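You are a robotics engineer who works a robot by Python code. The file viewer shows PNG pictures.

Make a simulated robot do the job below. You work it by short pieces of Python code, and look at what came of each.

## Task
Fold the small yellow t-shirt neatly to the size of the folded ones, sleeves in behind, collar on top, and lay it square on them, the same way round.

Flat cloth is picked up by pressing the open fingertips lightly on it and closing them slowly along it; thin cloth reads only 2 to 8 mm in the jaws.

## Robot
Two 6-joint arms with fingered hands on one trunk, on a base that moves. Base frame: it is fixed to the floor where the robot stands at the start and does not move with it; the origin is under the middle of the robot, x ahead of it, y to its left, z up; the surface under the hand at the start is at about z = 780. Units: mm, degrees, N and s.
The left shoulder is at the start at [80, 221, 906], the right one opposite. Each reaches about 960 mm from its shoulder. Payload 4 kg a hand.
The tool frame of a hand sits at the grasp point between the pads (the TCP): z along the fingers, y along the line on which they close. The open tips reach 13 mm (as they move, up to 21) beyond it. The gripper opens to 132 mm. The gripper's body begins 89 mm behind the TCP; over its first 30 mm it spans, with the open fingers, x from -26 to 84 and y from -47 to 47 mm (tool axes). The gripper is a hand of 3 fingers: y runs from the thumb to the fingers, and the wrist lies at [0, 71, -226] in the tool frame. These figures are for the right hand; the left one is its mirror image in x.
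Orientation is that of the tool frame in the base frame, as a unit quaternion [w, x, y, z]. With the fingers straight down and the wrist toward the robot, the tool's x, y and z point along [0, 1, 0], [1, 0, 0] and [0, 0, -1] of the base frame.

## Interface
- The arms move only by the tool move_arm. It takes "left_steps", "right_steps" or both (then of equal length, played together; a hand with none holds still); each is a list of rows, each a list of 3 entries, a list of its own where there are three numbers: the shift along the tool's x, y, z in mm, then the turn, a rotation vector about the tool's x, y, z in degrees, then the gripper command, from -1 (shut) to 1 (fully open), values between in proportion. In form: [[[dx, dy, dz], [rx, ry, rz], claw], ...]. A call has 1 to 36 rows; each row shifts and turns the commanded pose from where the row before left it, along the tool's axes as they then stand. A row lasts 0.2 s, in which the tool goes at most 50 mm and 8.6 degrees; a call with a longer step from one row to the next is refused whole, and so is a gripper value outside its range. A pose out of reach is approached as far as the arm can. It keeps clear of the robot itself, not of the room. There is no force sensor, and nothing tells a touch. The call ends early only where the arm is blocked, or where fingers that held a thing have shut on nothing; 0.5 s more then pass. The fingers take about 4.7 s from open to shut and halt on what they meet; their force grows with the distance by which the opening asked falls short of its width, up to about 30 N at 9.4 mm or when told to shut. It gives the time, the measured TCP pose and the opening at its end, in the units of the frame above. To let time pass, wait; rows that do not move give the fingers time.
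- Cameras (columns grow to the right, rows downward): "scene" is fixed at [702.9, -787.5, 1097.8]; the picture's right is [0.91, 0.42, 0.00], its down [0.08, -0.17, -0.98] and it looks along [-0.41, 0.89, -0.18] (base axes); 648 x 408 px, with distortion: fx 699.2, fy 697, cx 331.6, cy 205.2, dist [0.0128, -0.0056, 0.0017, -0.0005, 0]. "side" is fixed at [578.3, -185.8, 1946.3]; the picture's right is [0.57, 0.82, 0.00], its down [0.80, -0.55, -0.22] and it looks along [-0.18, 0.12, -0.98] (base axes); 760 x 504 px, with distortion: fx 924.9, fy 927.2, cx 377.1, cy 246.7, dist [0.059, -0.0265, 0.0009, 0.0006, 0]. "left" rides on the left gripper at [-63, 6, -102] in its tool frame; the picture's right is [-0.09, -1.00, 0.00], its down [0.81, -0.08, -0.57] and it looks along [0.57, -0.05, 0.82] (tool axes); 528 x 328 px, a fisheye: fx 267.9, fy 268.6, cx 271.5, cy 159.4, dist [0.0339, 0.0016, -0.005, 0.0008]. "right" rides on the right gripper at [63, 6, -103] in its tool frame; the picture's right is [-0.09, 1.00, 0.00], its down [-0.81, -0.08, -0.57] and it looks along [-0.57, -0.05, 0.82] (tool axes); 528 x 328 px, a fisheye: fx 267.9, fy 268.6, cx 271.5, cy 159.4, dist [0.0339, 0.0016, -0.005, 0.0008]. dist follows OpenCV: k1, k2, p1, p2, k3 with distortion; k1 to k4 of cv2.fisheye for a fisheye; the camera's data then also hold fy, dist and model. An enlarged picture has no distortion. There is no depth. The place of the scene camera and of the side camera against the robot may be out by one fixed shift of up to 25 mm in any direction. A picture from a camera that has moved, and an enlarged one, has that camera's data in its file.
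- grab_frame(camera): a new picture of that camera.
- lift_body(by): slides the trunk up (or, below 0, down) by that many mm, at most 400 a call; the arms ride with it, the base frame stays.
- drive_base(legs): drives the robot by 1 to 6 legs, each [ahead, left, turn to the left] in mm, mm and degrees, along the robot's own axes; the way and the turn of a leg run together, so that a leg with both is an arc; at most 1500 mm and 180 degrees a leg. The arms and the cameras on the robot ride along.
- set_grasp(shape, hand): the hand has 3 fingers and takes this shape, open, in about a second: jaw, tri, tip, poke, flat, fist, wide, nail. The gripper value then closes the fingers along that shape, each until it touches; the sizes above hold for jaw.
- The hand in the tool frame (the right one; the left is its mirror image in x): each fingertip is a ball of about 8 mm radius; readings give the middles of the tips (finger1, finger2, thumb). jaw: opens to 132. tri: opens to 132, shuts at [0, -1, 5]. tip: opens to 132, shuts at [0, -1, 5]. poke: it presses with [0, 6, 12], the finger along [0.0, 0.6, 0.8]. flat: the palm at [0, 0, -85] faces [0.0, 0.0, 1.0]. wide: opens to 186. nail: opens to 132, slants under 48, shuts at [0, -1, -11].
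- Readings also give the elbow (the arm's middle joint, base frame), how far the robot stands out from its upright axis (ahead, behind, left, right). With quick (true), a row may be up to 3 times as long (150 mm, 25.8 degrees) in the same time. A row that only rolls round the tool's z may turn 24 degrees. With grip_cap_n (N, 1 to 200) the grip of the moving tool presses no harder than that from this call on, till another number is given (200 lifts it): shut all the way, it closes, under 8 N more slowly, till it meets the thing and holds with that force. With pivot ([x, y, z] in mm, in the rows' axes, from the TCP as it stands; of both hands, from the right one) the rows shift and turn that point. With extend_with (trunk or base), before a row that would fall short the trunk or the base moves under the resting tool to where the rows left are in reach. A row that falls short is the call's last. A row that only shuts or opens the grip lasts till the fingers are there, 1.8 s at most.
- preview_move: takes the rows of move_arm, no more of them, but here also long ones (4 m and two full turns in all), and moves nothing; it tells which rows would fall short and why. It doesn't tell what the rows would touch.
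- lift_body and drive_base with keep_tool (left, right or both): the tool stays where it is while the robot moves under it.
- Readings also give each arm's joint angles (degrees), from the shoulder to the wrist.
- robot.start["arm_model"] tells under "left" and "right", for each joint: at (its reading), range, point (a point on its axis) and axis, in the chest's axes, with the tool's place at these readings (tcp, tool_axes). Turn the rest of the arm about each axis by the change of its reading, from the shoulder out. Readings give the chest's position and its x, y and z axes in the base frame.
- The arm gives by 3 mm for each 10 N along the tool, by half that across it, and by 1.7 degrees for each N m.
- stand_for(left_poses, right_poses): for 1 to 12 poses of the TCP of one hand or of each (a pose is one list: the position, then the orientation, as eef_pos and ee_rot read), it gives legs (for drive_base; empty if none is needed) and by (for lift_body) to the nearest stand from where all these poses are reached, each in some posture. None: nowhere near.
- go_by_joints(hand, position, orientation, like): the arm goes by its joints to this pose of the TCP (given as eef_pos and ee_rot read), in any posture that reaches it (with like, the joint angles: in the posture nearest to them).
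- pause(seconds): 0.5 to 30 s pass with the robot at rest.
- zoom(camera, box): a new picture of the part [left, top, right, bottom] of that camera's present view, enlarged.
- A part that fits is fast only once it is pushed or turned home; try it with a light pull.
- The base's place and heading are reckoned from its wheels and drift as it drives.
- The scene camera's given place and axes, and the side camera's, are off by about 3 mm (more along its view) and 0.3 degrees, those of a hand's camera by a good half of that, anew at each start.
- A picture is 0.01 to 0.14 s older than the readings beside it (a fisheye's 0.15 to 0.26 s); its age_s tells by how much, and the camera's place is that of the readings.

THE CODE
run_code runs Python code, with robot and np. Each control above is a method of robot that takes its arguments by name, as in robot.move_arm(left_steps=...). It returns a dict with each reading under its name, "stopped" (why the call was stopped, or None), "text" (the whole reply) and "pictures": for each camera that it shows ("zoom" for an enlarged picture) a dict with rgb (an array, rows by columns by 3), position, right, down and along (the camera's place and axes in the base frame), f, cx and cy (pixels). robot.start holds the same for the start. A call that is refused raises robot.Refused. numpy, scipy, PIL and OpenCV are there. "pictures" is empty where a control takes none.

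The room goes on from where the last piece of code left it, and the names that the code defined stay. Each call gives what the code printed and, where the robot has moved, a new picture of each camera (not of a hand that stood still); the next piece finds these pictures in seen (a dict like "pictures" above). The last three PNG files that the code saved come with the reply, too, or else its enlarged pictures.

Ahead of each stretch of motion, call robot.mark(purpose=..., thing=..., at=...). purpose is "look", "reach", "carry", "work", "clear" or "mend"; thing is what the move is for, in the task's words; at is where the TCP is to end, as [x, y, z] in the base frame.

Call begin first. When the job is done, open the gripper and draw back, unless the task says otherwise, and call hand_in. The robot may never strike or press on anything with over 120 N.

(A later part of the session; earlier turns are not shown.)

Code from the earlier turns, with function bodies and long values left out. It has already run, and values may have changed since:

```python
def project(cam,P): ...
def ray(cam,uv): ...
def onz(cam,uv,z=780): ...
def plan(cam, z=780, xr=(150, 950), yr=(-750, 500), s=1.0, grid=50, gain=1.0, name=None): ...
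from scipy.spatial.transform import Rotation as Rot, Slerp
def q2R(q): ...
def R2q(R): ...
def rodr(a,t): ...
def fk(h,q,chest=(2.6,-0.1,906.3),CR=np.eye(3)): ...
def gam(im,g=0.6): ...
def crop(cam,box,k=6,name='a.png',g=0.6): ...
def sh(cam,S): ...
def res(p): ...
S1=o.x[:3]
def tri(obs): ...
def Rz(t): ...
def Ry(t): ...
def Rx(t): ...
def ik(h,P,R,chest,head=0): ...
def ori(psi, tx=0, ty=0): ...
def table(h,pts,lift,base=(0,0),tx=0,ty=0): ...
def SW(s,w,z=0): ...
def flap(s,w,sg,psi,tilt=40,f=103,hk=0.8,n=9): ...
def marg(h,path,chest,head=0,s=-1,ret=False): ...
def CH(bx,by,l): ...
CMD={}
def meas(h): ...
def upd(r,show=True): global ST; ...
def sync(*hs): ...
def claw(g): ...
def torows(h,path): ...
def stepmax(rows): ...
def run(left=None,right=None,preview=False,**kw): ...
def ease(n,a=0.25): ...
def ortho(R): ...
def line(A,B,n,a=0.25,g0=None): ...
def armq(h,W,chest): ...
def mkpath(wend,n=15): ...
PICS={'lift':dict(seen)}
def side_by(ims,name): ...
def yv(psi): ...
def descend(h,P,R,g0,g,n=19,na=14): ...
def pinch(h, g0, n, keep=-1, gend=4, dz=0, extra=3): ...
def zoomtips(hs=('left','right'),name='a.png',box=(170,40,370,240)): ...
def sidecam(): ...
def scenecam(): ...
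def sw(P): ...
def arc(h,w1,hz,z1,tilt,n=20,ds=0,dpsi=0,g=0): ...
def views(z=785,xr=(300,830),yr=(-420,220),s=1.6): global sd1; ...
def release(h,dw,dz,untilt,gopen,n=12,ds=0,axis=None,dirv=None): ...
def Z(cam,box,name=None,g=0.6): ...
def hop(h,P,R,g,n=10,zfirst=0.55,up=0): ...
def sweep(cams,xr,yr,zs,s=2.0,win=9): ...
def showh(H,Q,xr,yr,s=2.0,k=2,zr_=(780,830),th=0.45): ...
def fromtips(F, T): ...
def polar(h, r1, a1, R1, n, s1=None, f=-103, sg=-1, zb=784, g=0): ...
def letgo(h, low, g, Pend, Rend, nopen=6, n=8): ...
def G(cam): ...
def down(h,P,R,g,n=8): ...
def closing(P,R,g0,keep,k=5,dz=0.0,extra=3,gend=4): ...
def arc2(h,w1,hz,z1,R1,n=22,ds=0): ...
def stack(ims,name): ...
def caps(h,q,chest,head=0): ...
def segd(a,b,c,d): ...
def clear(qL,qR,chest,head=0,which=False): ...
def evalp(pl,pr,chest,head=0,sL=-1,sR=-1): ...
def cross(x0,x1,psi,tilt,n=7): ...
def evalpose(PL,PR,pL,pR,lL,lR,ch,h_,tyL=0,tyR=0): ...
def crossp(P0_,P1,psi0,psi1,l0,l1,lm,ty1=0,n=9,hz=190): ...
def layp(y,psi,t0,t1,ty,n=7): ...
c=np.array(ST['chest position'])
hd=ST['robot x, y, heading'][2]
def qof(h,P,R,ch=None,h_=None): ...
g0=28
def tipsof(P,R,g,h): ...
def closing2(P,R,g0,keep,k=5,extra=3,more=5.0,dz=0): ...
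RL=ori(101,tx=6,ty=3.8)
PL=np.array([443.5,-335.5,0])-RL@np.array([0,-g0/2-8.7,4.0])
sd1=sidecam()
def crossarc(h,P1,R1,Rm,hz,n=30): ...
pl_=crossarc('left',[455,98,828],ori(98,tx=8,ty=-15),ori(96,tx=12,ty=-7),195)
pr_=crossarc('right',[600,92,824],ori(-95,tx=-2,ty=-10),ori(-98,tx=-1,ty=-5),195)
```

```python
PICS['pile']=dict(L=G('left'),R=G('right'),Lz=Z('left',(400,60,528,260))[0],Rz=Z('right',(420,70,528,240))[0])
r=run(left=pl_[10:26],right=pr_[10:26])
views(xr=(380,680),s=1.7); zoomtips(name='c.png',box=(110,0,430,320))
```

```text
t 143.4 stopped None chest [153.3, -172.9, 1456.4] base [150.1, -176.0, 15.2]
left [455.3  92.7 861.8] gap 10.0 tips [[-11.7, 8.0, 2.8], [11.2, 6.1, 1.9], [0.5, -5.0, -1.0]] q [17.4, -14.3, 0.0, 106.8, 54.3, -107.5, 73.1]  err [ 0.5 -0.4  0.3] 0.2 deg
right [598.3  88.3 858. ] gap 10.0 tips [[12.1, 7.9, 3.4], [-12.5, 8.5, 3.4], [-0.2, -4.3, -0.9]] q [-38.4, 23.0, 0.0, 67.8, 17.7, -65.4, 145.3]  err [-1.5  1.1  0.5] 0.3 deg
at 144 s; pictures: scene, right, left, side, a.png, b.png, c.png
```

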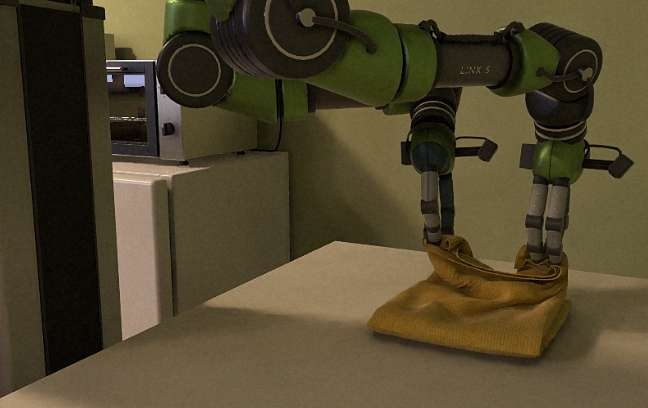

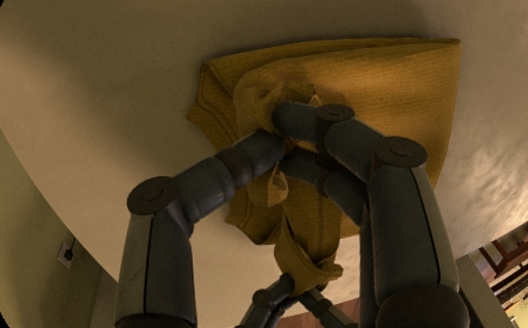

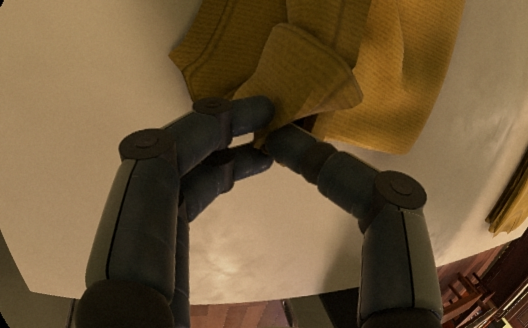

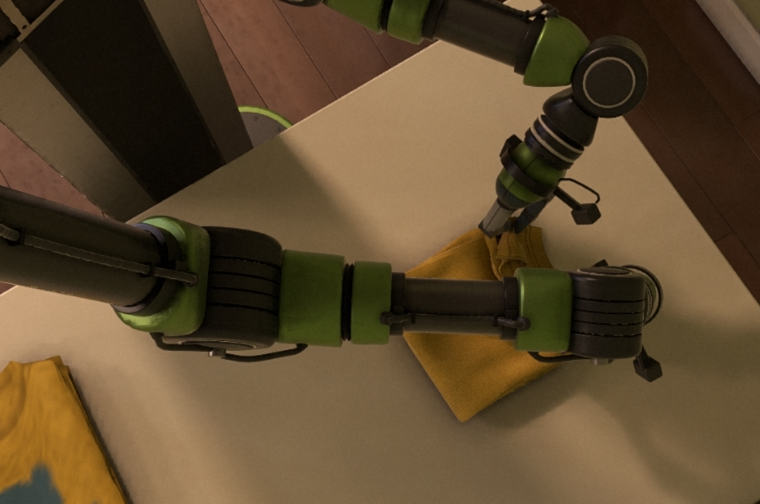

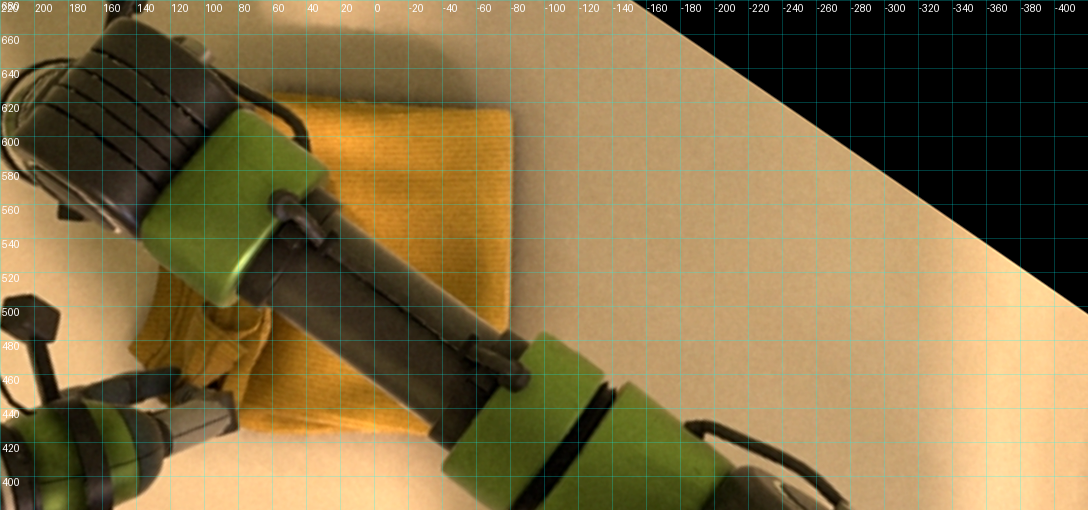

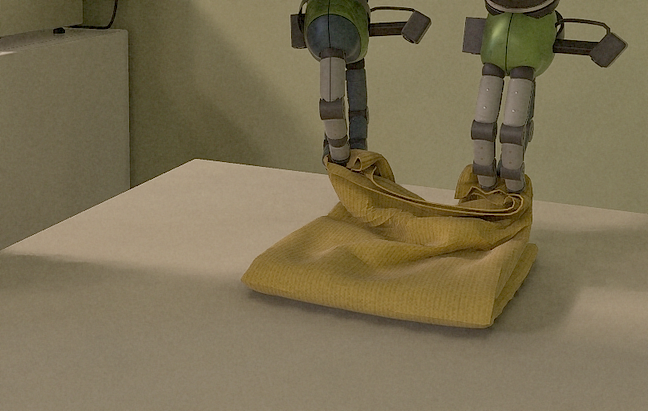

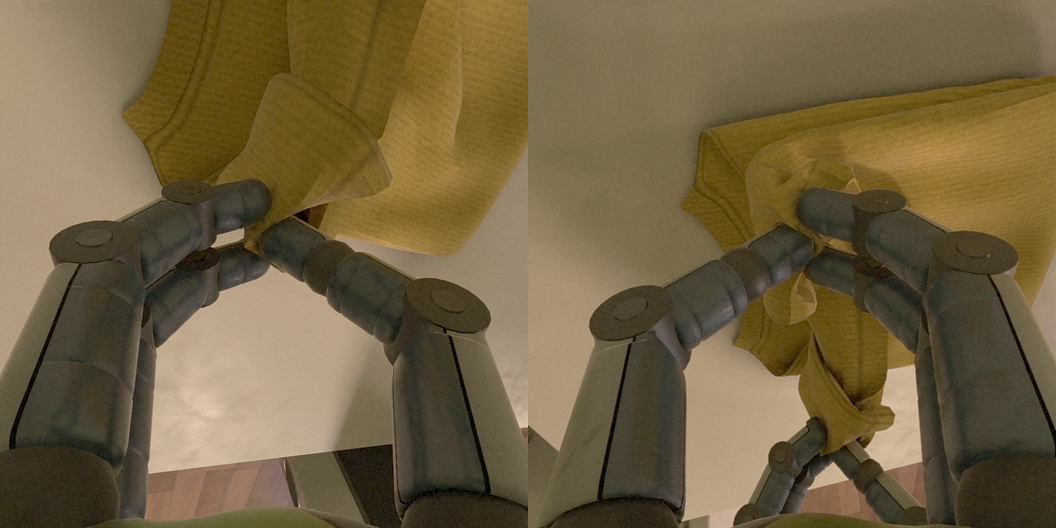

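```python
def yarc(h,xend,r1,a1,R1,n,yc=-95,zc=795,dy=0):
    P0_,R0=CMD[h]; d=-(P0_[1]-yc-dy); z=P0_[2]-zc; r0=np.hypot(d,z); a0=np.degrees(np.arctan2(z,d)); sl=Slerp([0,1],Rot.from_matrix([R0,R1])); out=[]
    for t in ease(n,0.25):
        r=r0+(r1-r0)*t; a=np.radians(a0+(a1-a0)*t)
        out.append((np.array([P0_[0]+(xend-P0_[0])*t,yc+dy-r*np.cos(a),zc+r*np.sin(a)]),sl(min(t,1)).as_matrix(),0))
    return out
pl_=yarc('left',440,172,48,ori(99,tx=9,ty=0),18,dy=1); pr_=yarc('right',585,172,48,ori(-94,tx=-3,ty=0),18,dy=-3)
print(evalp(pl_,pr_,c,hd),stepmax(torows('left',pl_)),pl_[-1][0],max(p[0][2] for p in pl_))
robot.mark(purpose='mend',thing='open the cross fold of the small yellow t-shirt again',at=pl_[-1][0].round(0).tolist())
r=run(left=pl_,right=pr_)
Z('scene',(200,170,648,408),'b.png'); zoomtips(name='c.png',box=(0,0,400,328))
```

```text
(np.float64(8.259939576734524), np.float64(20.173357640377446), np.float64(22.21345822817652)) (np.float64(28.2), np.float64(1.0)) [ 440.  -209.1  922.8] 977.3395667778551
t 149.1 stopped None chest [152.9, -175.0, 1456.4] base [150.1, -176.0, 15.2]
left [ 440.6 -209.4  922.7] gap 10.0 tips [[-11.7, 8.0, 2.8], [11.2, 6.1, 1.9], [0.5, -5.0, -1.0]] q [-56.7, -12.0, 0.0, 118.7, 20.7, -69.6, 136.7]  err [ 0.6 -0.3 -0.1] 0.2 deg
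right [ 584.4 -212.4  923.4] gap 10.0 tips [[11.6, 6.9, 2.8], [-12.5, 8.5, 3.4], [-0.2, -4.3, -0.9]] q [-0.6, -9.1, 0.0, 117.1, 37.9, -93.8, 118.2]  err [-0.6  0.7  0.6] 0.3 deg
at 149 s; pictures: scene, right, left, side, b.png, c.png
```

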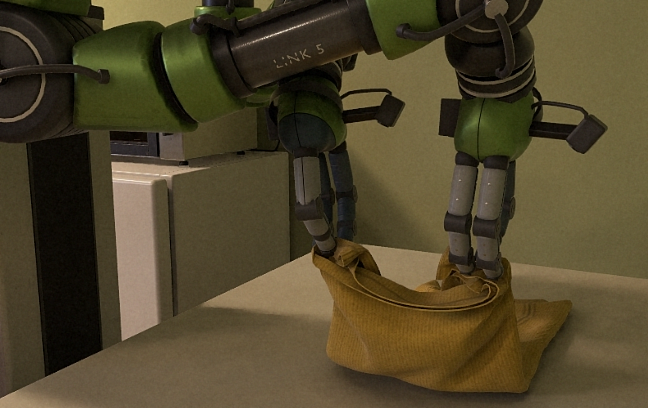

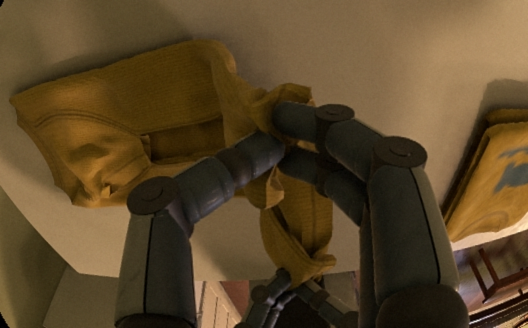

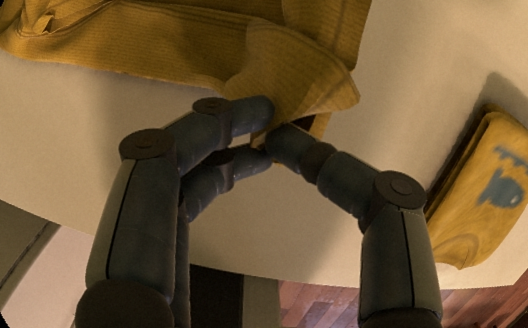

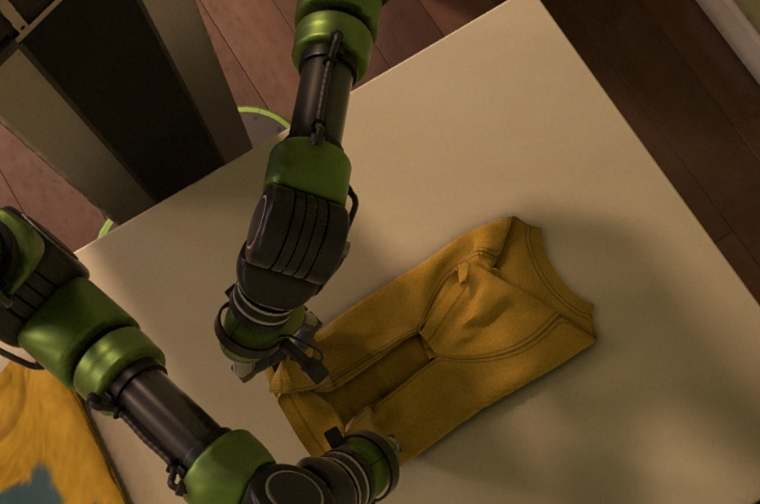

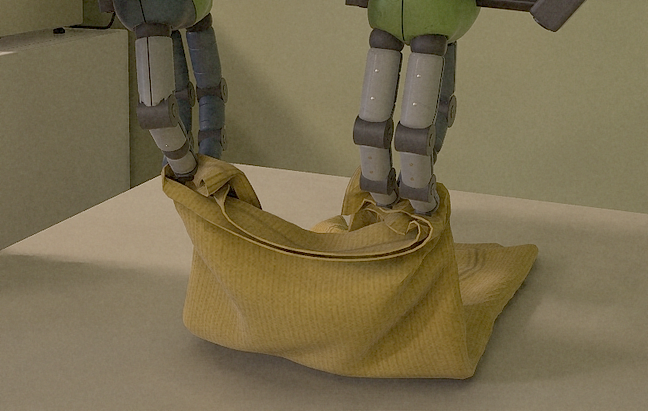

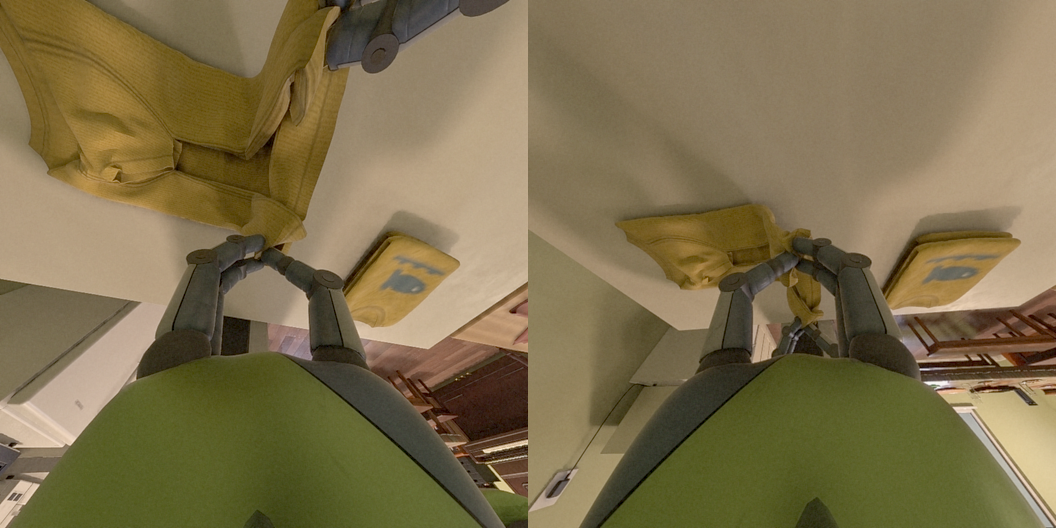

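```python
pl_=yarc('left',454,170,155,ori(98,tx=8,ty=-15),19,dy=1); pr_=yarc('right',600,170,155,ori(-95,tx=-2,ty=-12),19,dy=-5)
print(evalp(pl_,pr_,c,hd),stepmax(torows('left',pl_)),pl_[-1][0],max(p[0][2] for p in pl_))
robot.mark(purpose='work',thing='fold the hem of the small yellow t-shirt up to the shoulders',at=pl_[-1][0].round(0).tolist())
r=run(left=pl_,right=pr_)
views(z=795,xr=(380,680),s=1.7)
cl,cr=G('left'),G('right'); kw=dict(z=792,xr=(380,680),yr=(-160,200),s=1.8,grid=20,gain=1.6); side_by([plan(cl,**kw),plan(cr,**kw)],'c.png')
```

```text
(np.float64(12.125699726163518), np.float64(20.572695920160115), np.float64(22.927620338882583)) (np.float64(22.5), np.float64(1.0)) [454.   60.1 866.8] 966.2087381886834
t 154.1 stopped None chest [153.1, -173.2, 1456.4] base [150.1, -176.0, 15.2]
left [454.4  59.5 866.6] gap 10.0 tips [[-11.7, 8.0, 2.8], [11.2, 6.1, 1.9], [0.5, -5.0, -1.0]] q [11.9, -16.5, 0.0, 109.2, 55.6, -103.5, 77.1]  err [ 0.4 -0.6 -0.2] 0.3 deg
right [598.8  55.4 867.6] gap 9.7 tips [[12.8, 7.8, 3.2], [-12.5, 8.5, 3.4], [-0.2, -4.3, -0.9]] q [-36.7, 19.8, 0.0, 74.3, 16.7, -71.2, 144.8]  err [-1.2  1.3  0.8] 0.4 deg
at 154 s; pictures: scene, right, left, side, a.png, b.png, c.png
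```

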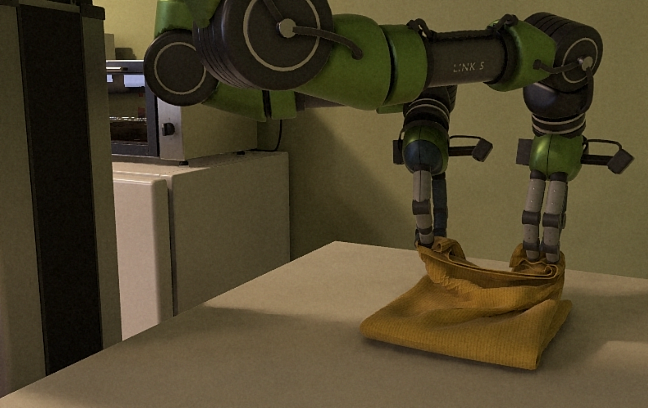

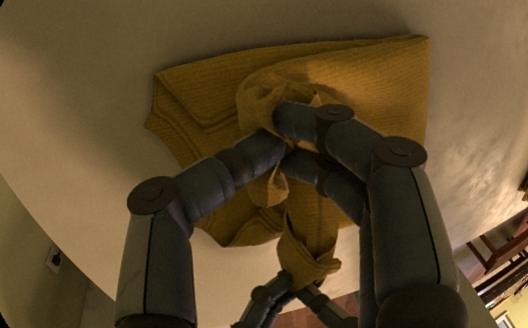

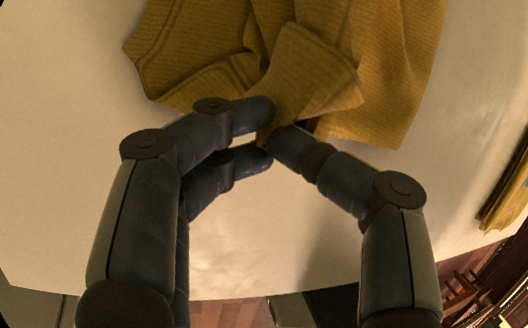

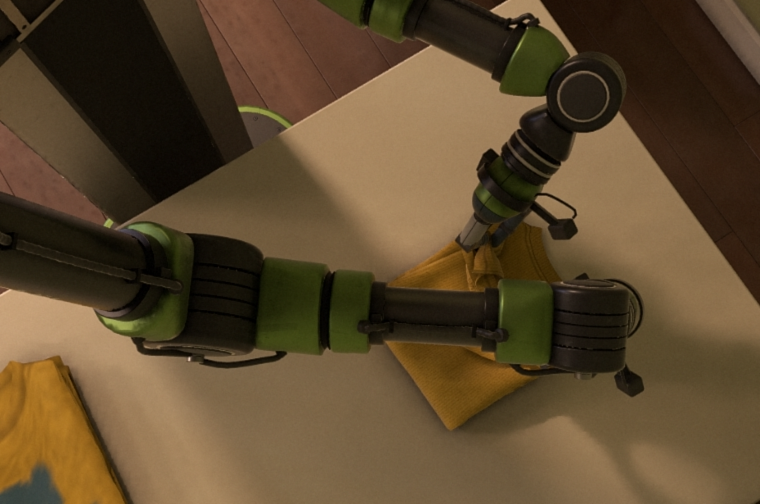

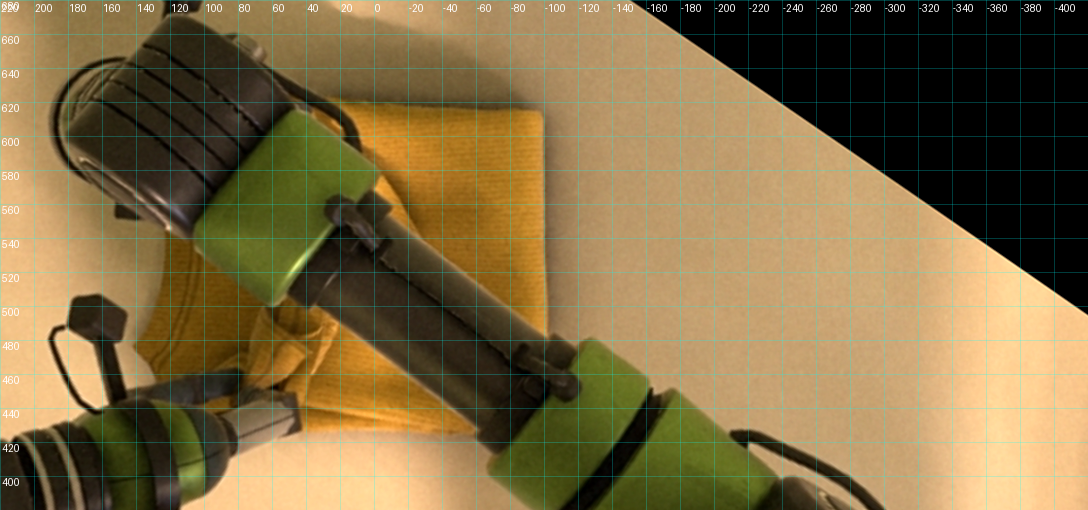

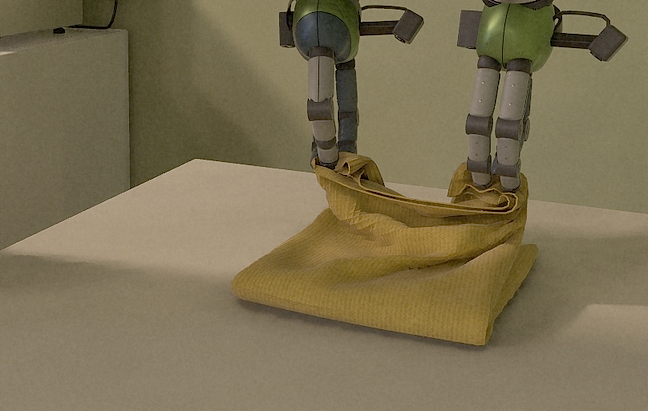

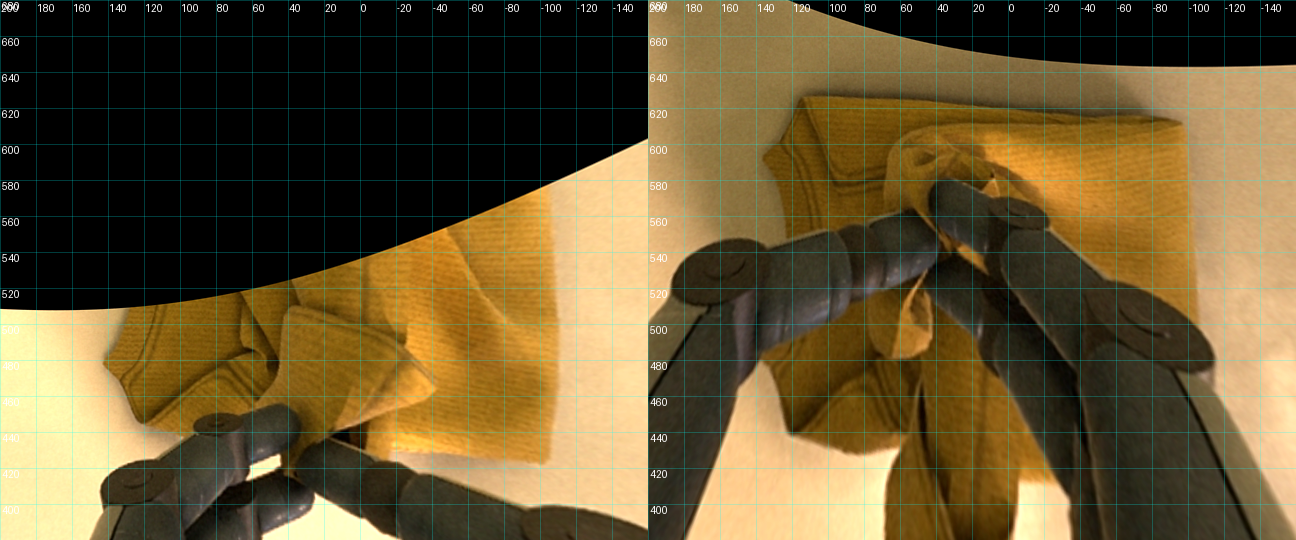

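```python
for tyL in (-25,-35,-45):
  for lL,pL in ((8,98),(20,98),(30,98),(20,110),(30,110)):
    row=[]
    for tyR in (-30,-45):
        a,ma=qof('left',[455,97,826],ori(pL,tx=lL,ty=tyL)); b,mb=qof('right',[601,91,822],ori(-95,tx=0,ty=tyR)); row.append((round(ma),round(mb),np.round(clear(a,b,c,hd,True)).astype(int).tolist()))
    print(tyL,lL,pL,row,a.round(0),b.round(0))
```

```text
Traceback (most recent call last):
  File "code72", line 6, in <module>
    a,ma=qof('left',[455,97,826],ori(pL,tx=lL,ty=tyL)); b,mb=qof('right',[601,91,822],ori(-95,tx=0,ty=tyR)); row.append((round(ma),round(mb),np.round(clear(a,b,c,hd,True)).astype(int).tolist()))
                                                             ~~~^^^^^^^^^^^^^^^^^^^^^^^^^^^^^^^^^^^^^^^^^^^
  File "code62", line 3, in qof
    so=[x for x in ik(h,P,R,c if ch is None else ch,hd if h_ is None else h_) if x[2]==0 and x[3]==-1]; return so[0][0],so[0][1]
                                                                                                               ~~^^^
IndexError: list index out of range
at 154 s; pictures: none, as the robot has not moved
```

```python
def qof2(h,P,R,ch=None,h_=None):
    so=[x for x in ik(h,P,R,c if ch is None else ch,hd if h_ is None else h_) if x[2]==0 and x[3]==-1]
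    return (so[0][0],min(so[0][1],so[0][0][3]-20)) if so else (None,-99)
for ty in (-15,-25,-35,-45):
    print('L',ty,[(l,p,round(qof2('left',[455,97,826],ori(p,tx=l,ty=ty))[1])) for l in (8,20,30) for p in (98,112)])
    print('R',ty,[(l,p,round(qof2('right',[601,91,822],ori(p,tx=l,ty=ty))[1])) for l in (0,10,20) for p in (-95,-110)])
for L_,R_ in (((98,20,-30),(-95,10,-30)),((98,25,-35),(-95,15,-35)),((110,20,-30),(-100,10,-32)),((105,25,-38),(-100,18,-38))):
    a,ma=qof2('left',[455,97,826],ori(*L_)); b,mb=qof2('right',[601,91,822],ori(*R_))
    print(L_,R_,ma,mb,None if a is None or b is None else clear(a,b,c,hd,True))
```

```text
L -15 [(8, 98, 11), (8, 112, 19), (20, 98, 14), (20, 112, 22), (30, 98, 17), (30, 112, 23)]
R -15 [(0, -95, 27), (0, -110, 8), (10, -95, 24), (10, -110, 3), (20, -95, 19), (20, -110, -3)]
L -25 [(8, 98, 4), (8, 112, 12), (20, 98, 7), (20, 112, 14), (30, 98, 8), (30, 112, 14)]
R -25 [(0, -95, 17), (0, -110, 4), (10, -95, 19), (10, -110, 0), (20, -95, 15), (20, -110, -6)]
L -35 [(8, 98, -1), (8, 112, 6), (20, 98, 0), (20, 112, 7), (30, 98, 0), (30, 112, 6)]
R -35 [(0, -95, -99), (0, -110, -99), (10, -95, -99), (10, -110, -99), (20, -95, 8), (20, -110, -4)]
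L -45 [(8, 98, -6), (8, 112, 1), (20, 98, -5), (20, 112, 1), (30, 98, -6), (30, 112, 0)]
R -45 [(0, -95, -99), (0, -110, -99), (10, -95, -99), (10, -110, -99), (20, -95, -99), (20, -110, -99)]
(98, 20, -30) (-95, 10, -30) 3.2661316912482903 15.793633437850886 (np.float64(16.353631169982542), 6, 7)
(98, 25, -35) (-95, 15, -35) 0.38946332262092653 2.7736268532111197 (np.float64(18.98378169000351), 6, 7)
(110, 20, -30) (-100, 10, -32) 8.92499468983226 9.355928242859022 (np.float64(20.67615557141243), 6, 7)
(105, 25, -38) (-100, 18, -38) 1.4177589547224443 -99 None
at 154 s; pictures: none, as the robot has not moved
```

```python
def lay(h,P1,R1,n=9):
    P0_,R0=CMD[h]; P1=np.array(P1,float); sl=Slerp([0,1],Rot.from_matrix([R0,R1])); out=[]
    for t in ease(n,0.3):
        ky=1-(1-t)**1.5; out.append((P0_+(P1-P0_)*np.array([ky,ky,t**1.2]),sl(min(t,1)).as_matrix(),0))
    return out
pl_=lay('left',[455,100,823],ori(108,tx=16,ty=-31)); pr_=lay('right',[602,94,820],ori(-97,tx=10,ty=-30))
print(evalp(pl_,pr_,c,hd),stepmax(torows('left',pl_)))
print(robot.preview_move(left_steps=torows('left',pl_),right_steps=torows('right',pr_))['text'])
r=run(left=pl_,right=pr_)
views(z=795,xr=(380,680),s=1.7); Z('scene',(350,230,600,390),'b.png')
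zoomtips(name='c.png',box=(110,0,430,320))
```

```text
(np.float64(6.814946111909933), np.float64(8.19523936882716), np.float64(19.754356859541204)) (np.float64(10.2), np.float64(3.2))
every row is in reach
left fingertips at the last pose, as now bent (base frame): [[465.0, 108.0, 817.0], [443.0, 99.0, 816.0], [456.0, 96.0, 826.0]]
right fingertips at the last pose, as now bent (base frame): [[611.0, 86.0, 825.0], [588.0, 87.0, 819.0], [601.0, 99.0, 820.0]]
t 156.2 stopped None chest [153.2, -172.3, 1456.4] base [150.1, -176.0, 15.2]
left [454.5  99.3 822.3] gap 10.0 tips [[-11.7, 8.0, 2.8], [11.2, 6.1, 1.9], [0.5, -5.0, -1.0]] q [30.0, -10.5, 0.0, 87.9, 68.3, -108.9, 65.0]  err [-0.5 -0.7 -0.7] 0.4 deg
right [600.4  94.8 820.7] gap 9.7 tips [[12.8, 7.8, 3.2], [-12.5, 8.5, 3.4], [-0.2, -4.3, -0.9]] q [-47.6, 37.5, 0.0, 35.8, -8.5, -58.1, 158.5]  err [-1.6  0.8  0.7] 0.1 deg
at 156 s; pictures: scene, right, left, side, a.png, b.png, c.png
```

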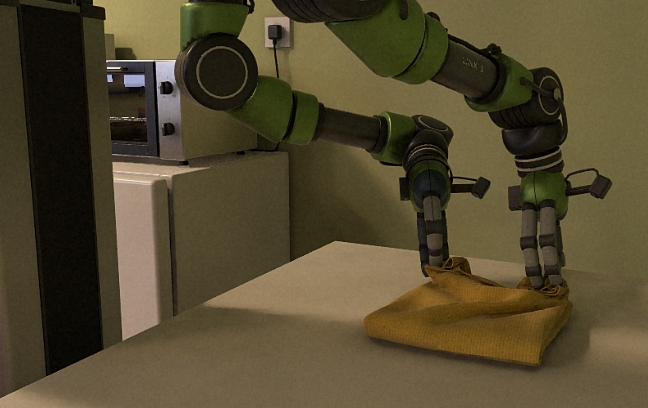

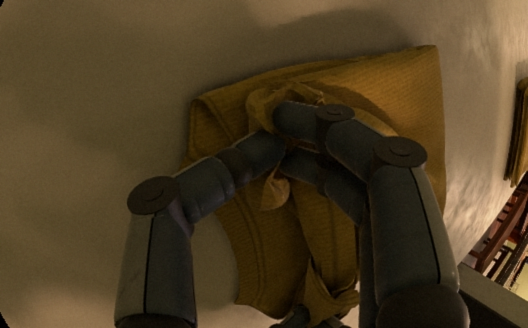

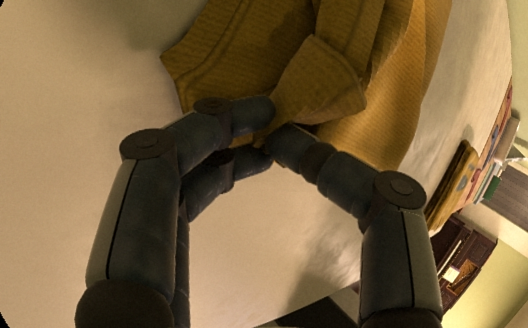

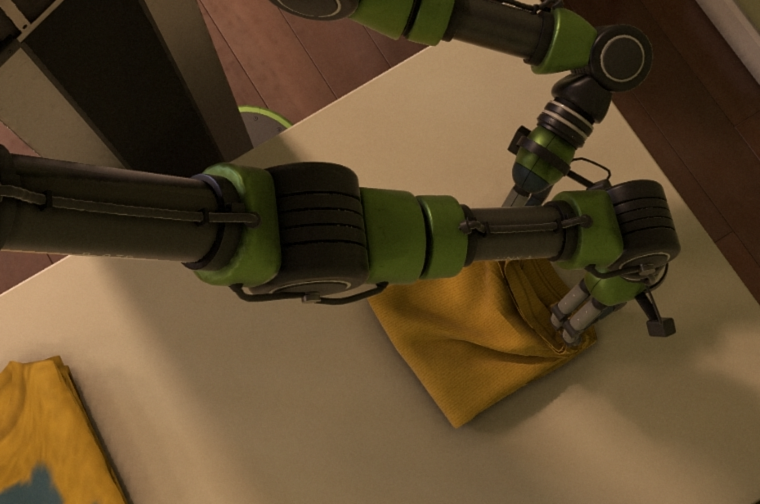

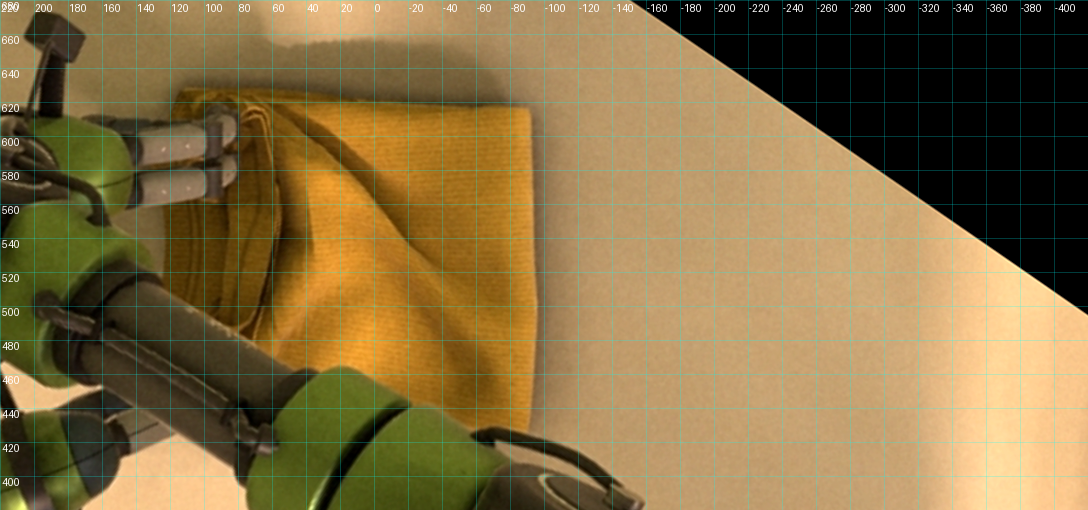

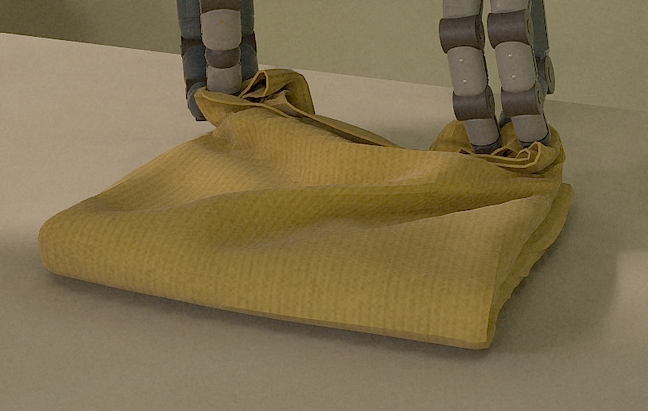

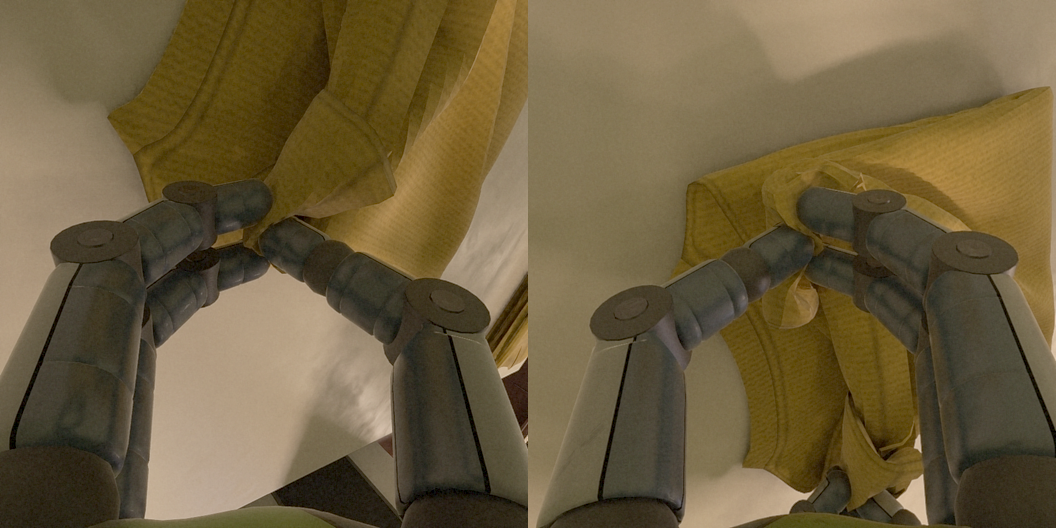

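```python
pl_=letgo('left',+1,30,[455,112,880],ori(100,tx=8,ty=-8),n=7); pr_=letgo('right',-1,30,[602,106,878],ori(-95,tx=0,ty=-8),n=7)
e=evalp(pl_,pr_,c,hd); print(e)
if min(e[:2])>0 and e[2]>5:
    robot.mark(purpose='clear',thing='hem of the small yellow t-shirt',at=[455,112,880])
    r=run(left=pl_,right=pr_)
    views(z=795,xr=(380,680),s=1.7); zs1,_=Z('scene',(350,230,600,390),'b.png')
    zoomtips(name='c.png',box=(110,0,430,320))
```

```text
(np.float64(5.654007337105568), np.float64(8.725991853398803), np.float64(18.566973835784843))
t 159.4 stopped None chest [153.2, -173.2, 1456.4] base [150.1, -176.0, 15.2]
left [454.2 111.2 879.5] gap 29.4 tips [[-11.3, 22.2, 5.1], [12.9, 23.0, 4.9], [0.5, -23.6, 4.3]] q [17.3, -15.1, 0.0, 112.3, 50.0, -107.2, 76.3]  err [-0.8 -0.8 -0.5] 0.2 deg
right [599.8 106.4 878.6] gap 30.0 tips [[12.0, 22.7, 5.2], [-11.9, 22.9, 5.0], [0.2, -24.0, 4.4]] q [-39.8, 24.1, 0.0, 69.4, 16.2, -65.8, 146.6]  err [-2.2  0.4  0.6] 0.2 deg
at 159 s; pictures: scene, right, left, side, a.png, b.png, c.png
```

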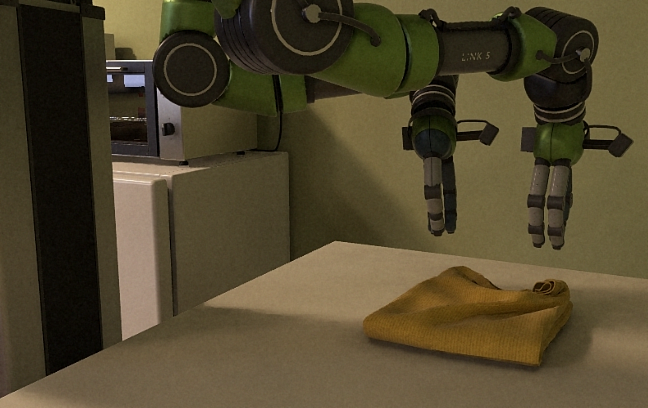

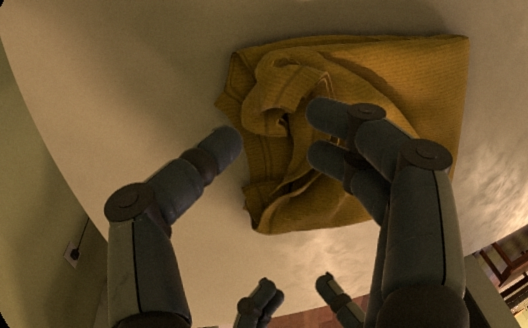

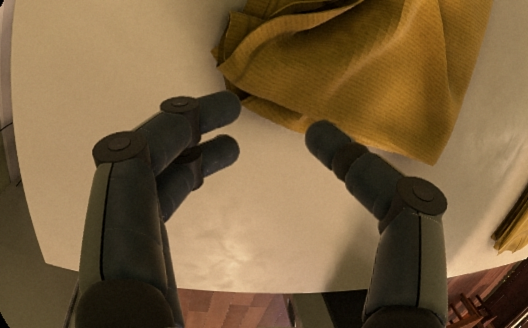

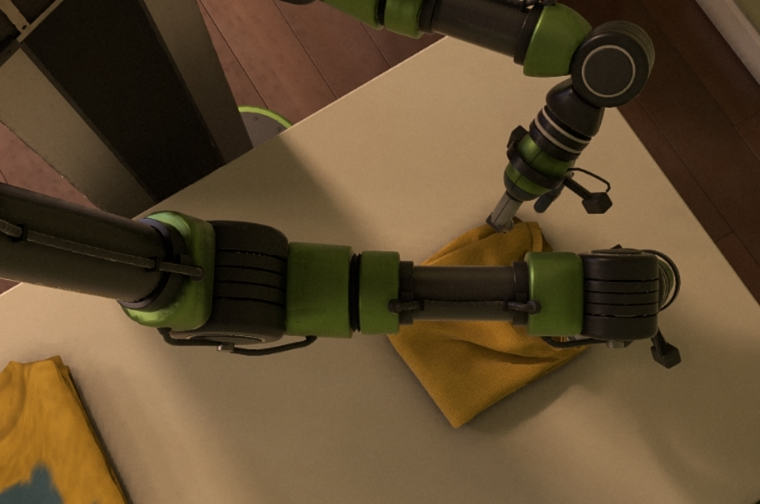

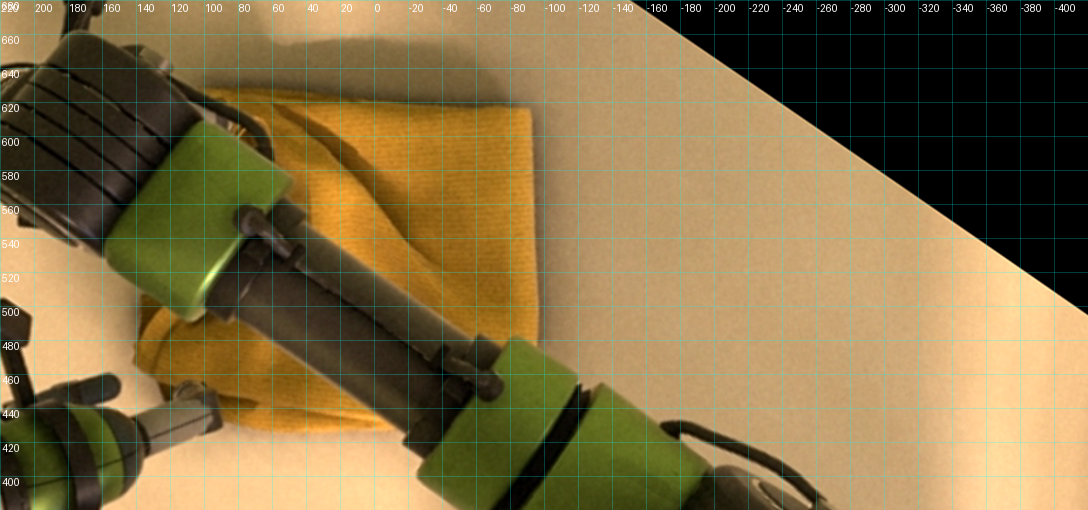

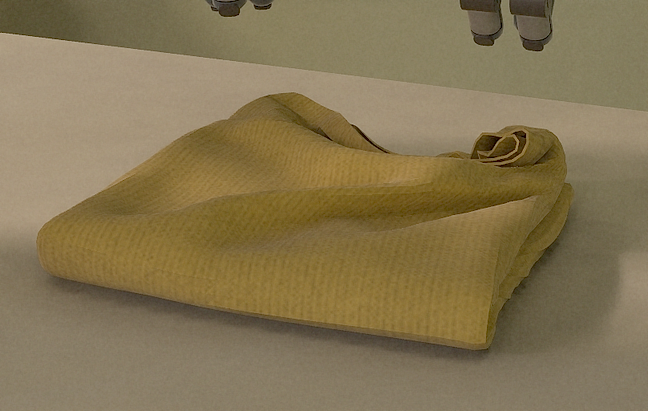

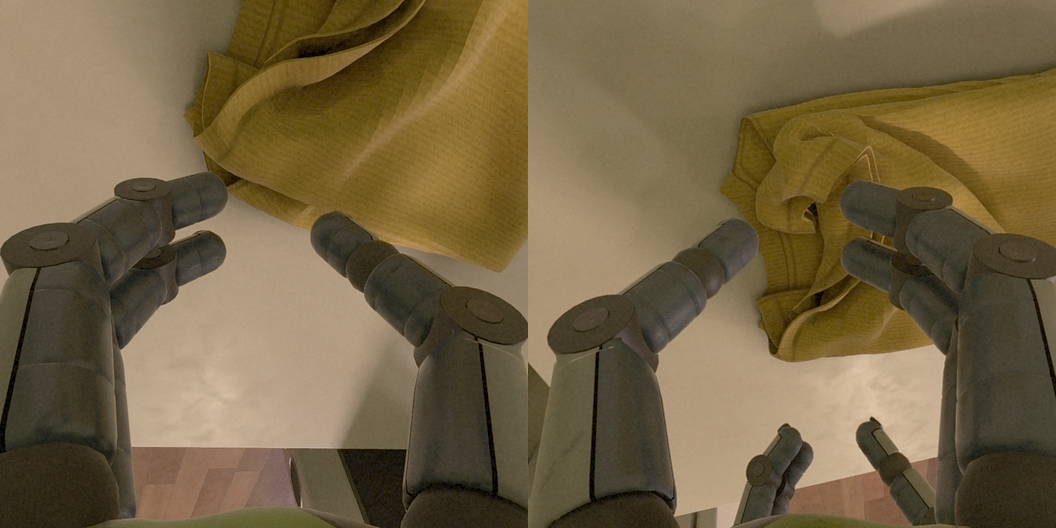

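```python
zr,a=Z('right',(225,30,375,180)); zs1,b=Z('scene',(515,265,585,315)); zsc=sh(zs1,S1); side_by([a,b],'a.png')
zl,a=Z('left',(150,0,450,160),'b.png')
print({k:v for k,v in zl.items() if k!='rgb'})
```

```text
{'position': array([500.1, 143.3, 985.7]), 'right': array([ 0.3, -1. ,  0.2]), 'down': array([-0.9, -0.1,  0.5]), 'along': array([-0.4, -0.3, -0.9]), 'f': 368.2, 'cx': 201.4, 'cy': 408.8, 'age_s': 0.245}
at 159 s; pictures: a.png, b.png
```

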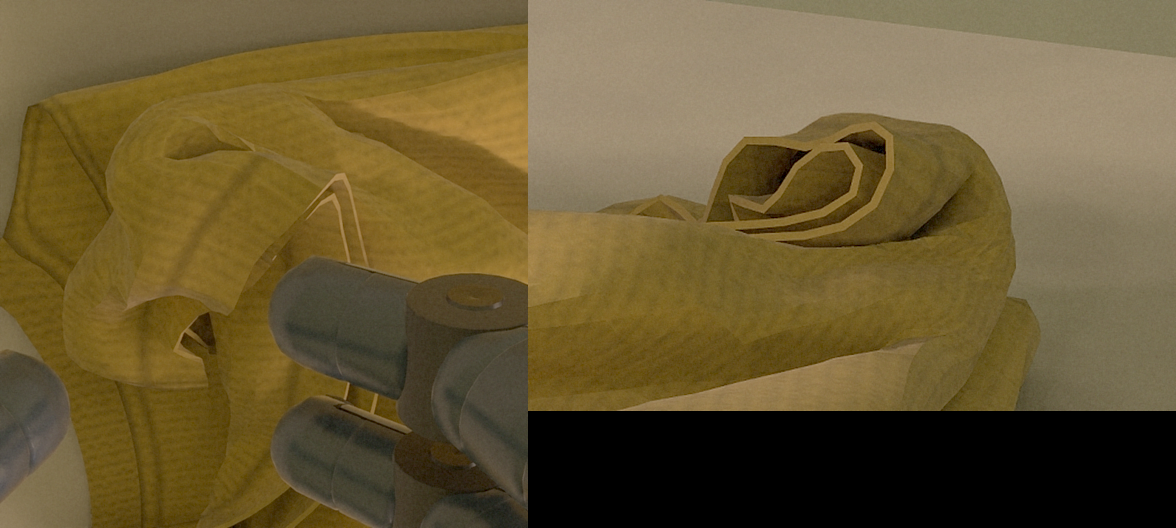

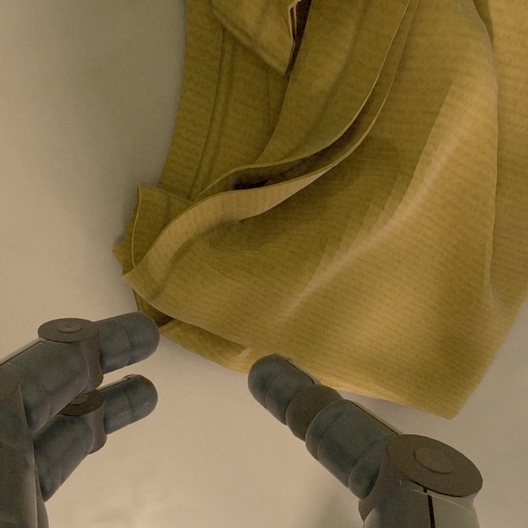

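```python
print('side fold at hem',tri([(zr,(342,176)),(zsc,(889-528,135))]))
print('flap',tri([(zr,(230,312)),(zsc,(745-528,140))]))
print('inner',tri([(zr,(331,196)),(zsc,(858-528,155))]))
xr,yr=(500,650),(20,160)
plan(zr,z=818,xr=xr,yr=yr,s=4,grid=20,gain=1.6,name='a.png');
```

```text
side fold at hem (array([611.6,  64.7, 833.6]), [np.float64(0.7), np.float64(0.7)])
flap (array([587.2,  86.9, 824.2]), [np.float64(1.8), np.float64(1.8)])
inner (array([607.2,  65.8, 829.7]), [np.float64(0.9), np.float64(0.9)])
at 159 s; pictures: a.png
```

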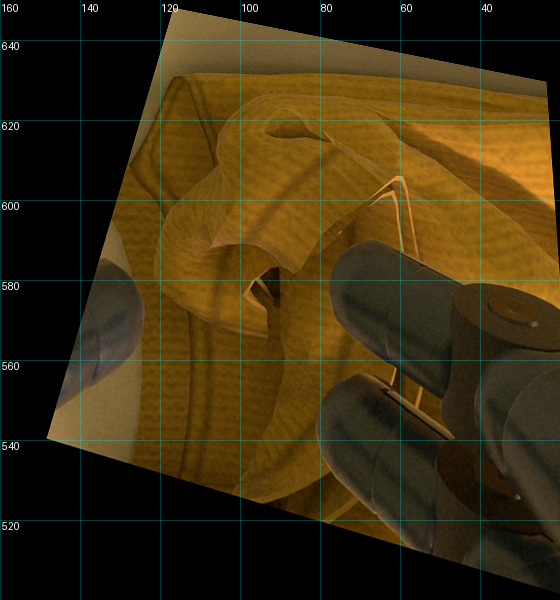

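```python
RRc=ori(-92,tx=0,ty=25); Pc=np.array([600,73,827.])-RRc[:,2]*4.5
pr_=hop('right',Pc,RRc,28,n=10)+closing(Pc,RRc,28,0,k=5)
pl_=[(CMD['left'][0],CMD['left'][1],30)]*len(pr_)
e=evalp(pl_,pr_,c,hd); print(e,stepmax(torows('right',pr_)),np.round(tipsof(Pc,RRc,28,'r')))
if min(e[:2])>0 and e[2]>5:
    robot.mark(purpose='mend',thing='curled far corner of the hem',at=Pc.round(0).tolist())
    r=run(right=pr_)
    zr,a=Z('right',(190,30,370,210)); zs1,b=Z('scene',(495,245,605,325)); side_by([a,b],'a.png')
```

```text
(np.float64(8.654023427179524), np.float64(27.14121635367985), np.float64(20.607426012611825)) (np.float64(11.2), np.float64(4.7)) [[611.  53. 817.]
 [587.  54. 817.]
 [601.  93. 837.]]
t 164.6 stopped None chest [153.0, -173.6, 1456.4] base [150.1, -176.0, 15.2]
left [454.4 111.  879.5] gap 29.4 tips [[-11.3, 22.2, 5.1], [12.9, 23.0, 4.9], [0.5, -23.6, 4.3]] q [17.3, -15.0, 0.0, 112.2, 50.1, -107.2, 76.3]  err [-0.6 -1.  -0.5] 0.4 deg
right [598.1  71.4 832. ] gap 0.0 tips [[11.4, 1.0, 4.6], [-11.6, 1.2, 4.8], [0.3, 0.0, 2.0]] q [-27.1, 6.7, 0.0, 76.1, 62.4, -47.7, 104.6]  err [-1.9  0.3  0.9] 0.2 deg
at 165 s; pictures: scene, right, side, a.png
```

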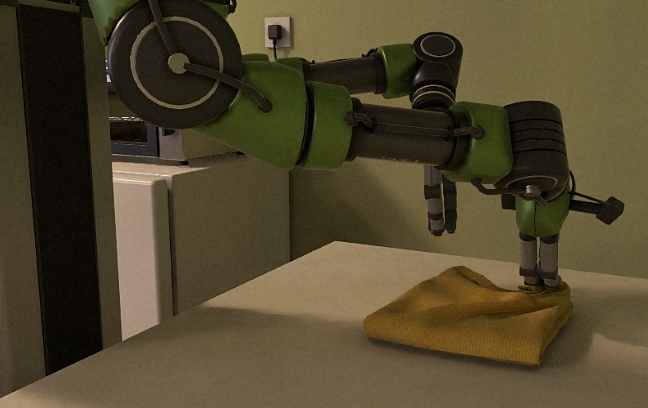

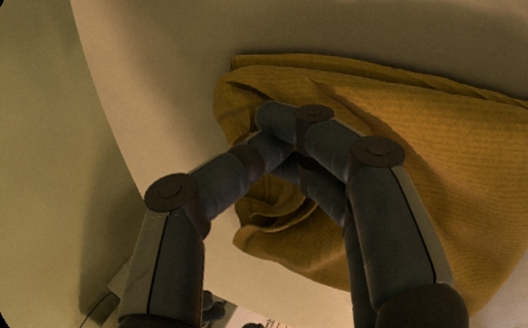

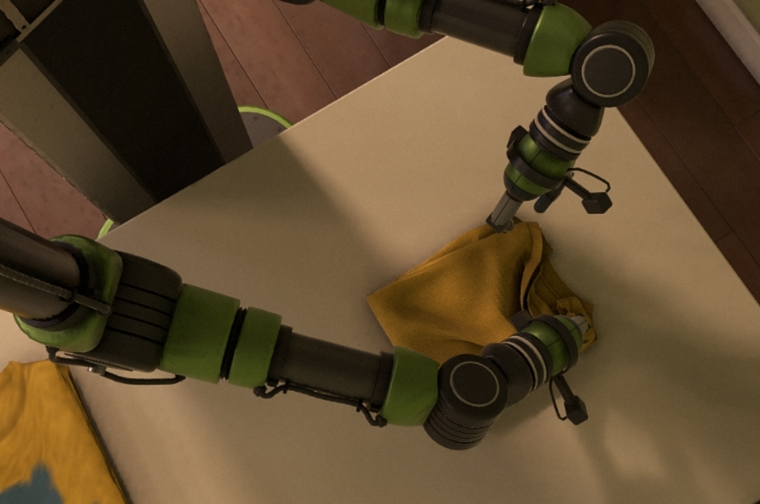

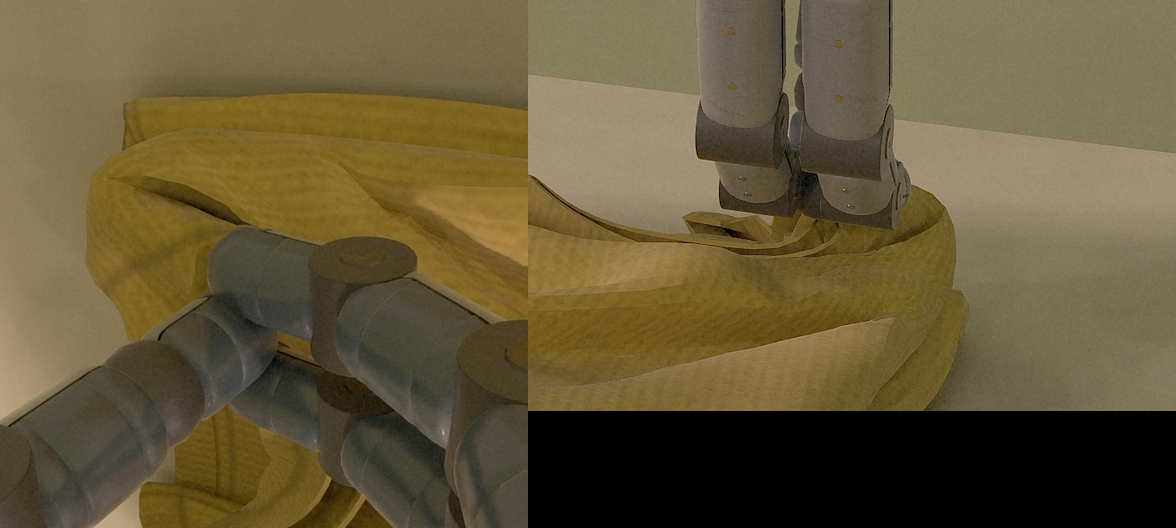

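```python
P0_,R0=CMD['right']; R1=ori(-92,tx=0,ty=5); sl=Slerp([0,1],Rot.from_matrix([R0,R1])); pr_=[]
for t in ease(12,0.25):
    pr_.append((np.array([P0_[0]+2*t,P0_[1]+62*t,P0_[2]-9*(1-(1-t)**4)-7*t]),sl(min(t,1)).as_matrix(),0))
pl_=[(CMD['left'][0],CMD['left'][1],30)]*len(pr_)
e=evalp(pl_,pr_,c,hd); print(e,pr_[-1][0])
if min(e[:2])>0 and e[2]>5:
    robot.mark(purpose='mend',thing='roll the curled hem corner open',at=pr_[-1][0].round(0).tolist())
    r=run(right=pr_)
    zr,a=Z('right',(190,10,450,270)); zs1,b=Z('scene',(480,245,620,345)); side_by([a,b],'a.png')
```

```text
(np.float64(8.654023427179524), np.float64(31.34161683386266), np.float64(39.383531669451074)) [602.  133.1 815.1]
t 167.7 stopped None chest [153.2, -172.9, 1456.4] base [150.1, -176.0, 15.2]
left [454.3 111.4 879.4] gap 29.4 tips [[-11.3, 22.2, 5.1], [12.9, 23.0, 4.9], [0.5, -23.6, 4.3]] q [17.3, -15.1, 0.0, 112.3, 50.1, -107.2, 76.3]  err [-0.7 -0.6 -0.6] 0.4 deg
right [600.5 133.6 815.8] gap 0.0 tips [[11.7, -6.1, 0.4], [-12.3, -6.1, 1.3], [-0.2, 6.9, -1.9]] q [-37.7, 23.1, 0.0, 57.9, 33.9, -47.1, 128.8]  err [-1.5  0.5  0.7] 0.1 deg
at 168 s; pictures: scene, right, side, a.png
```

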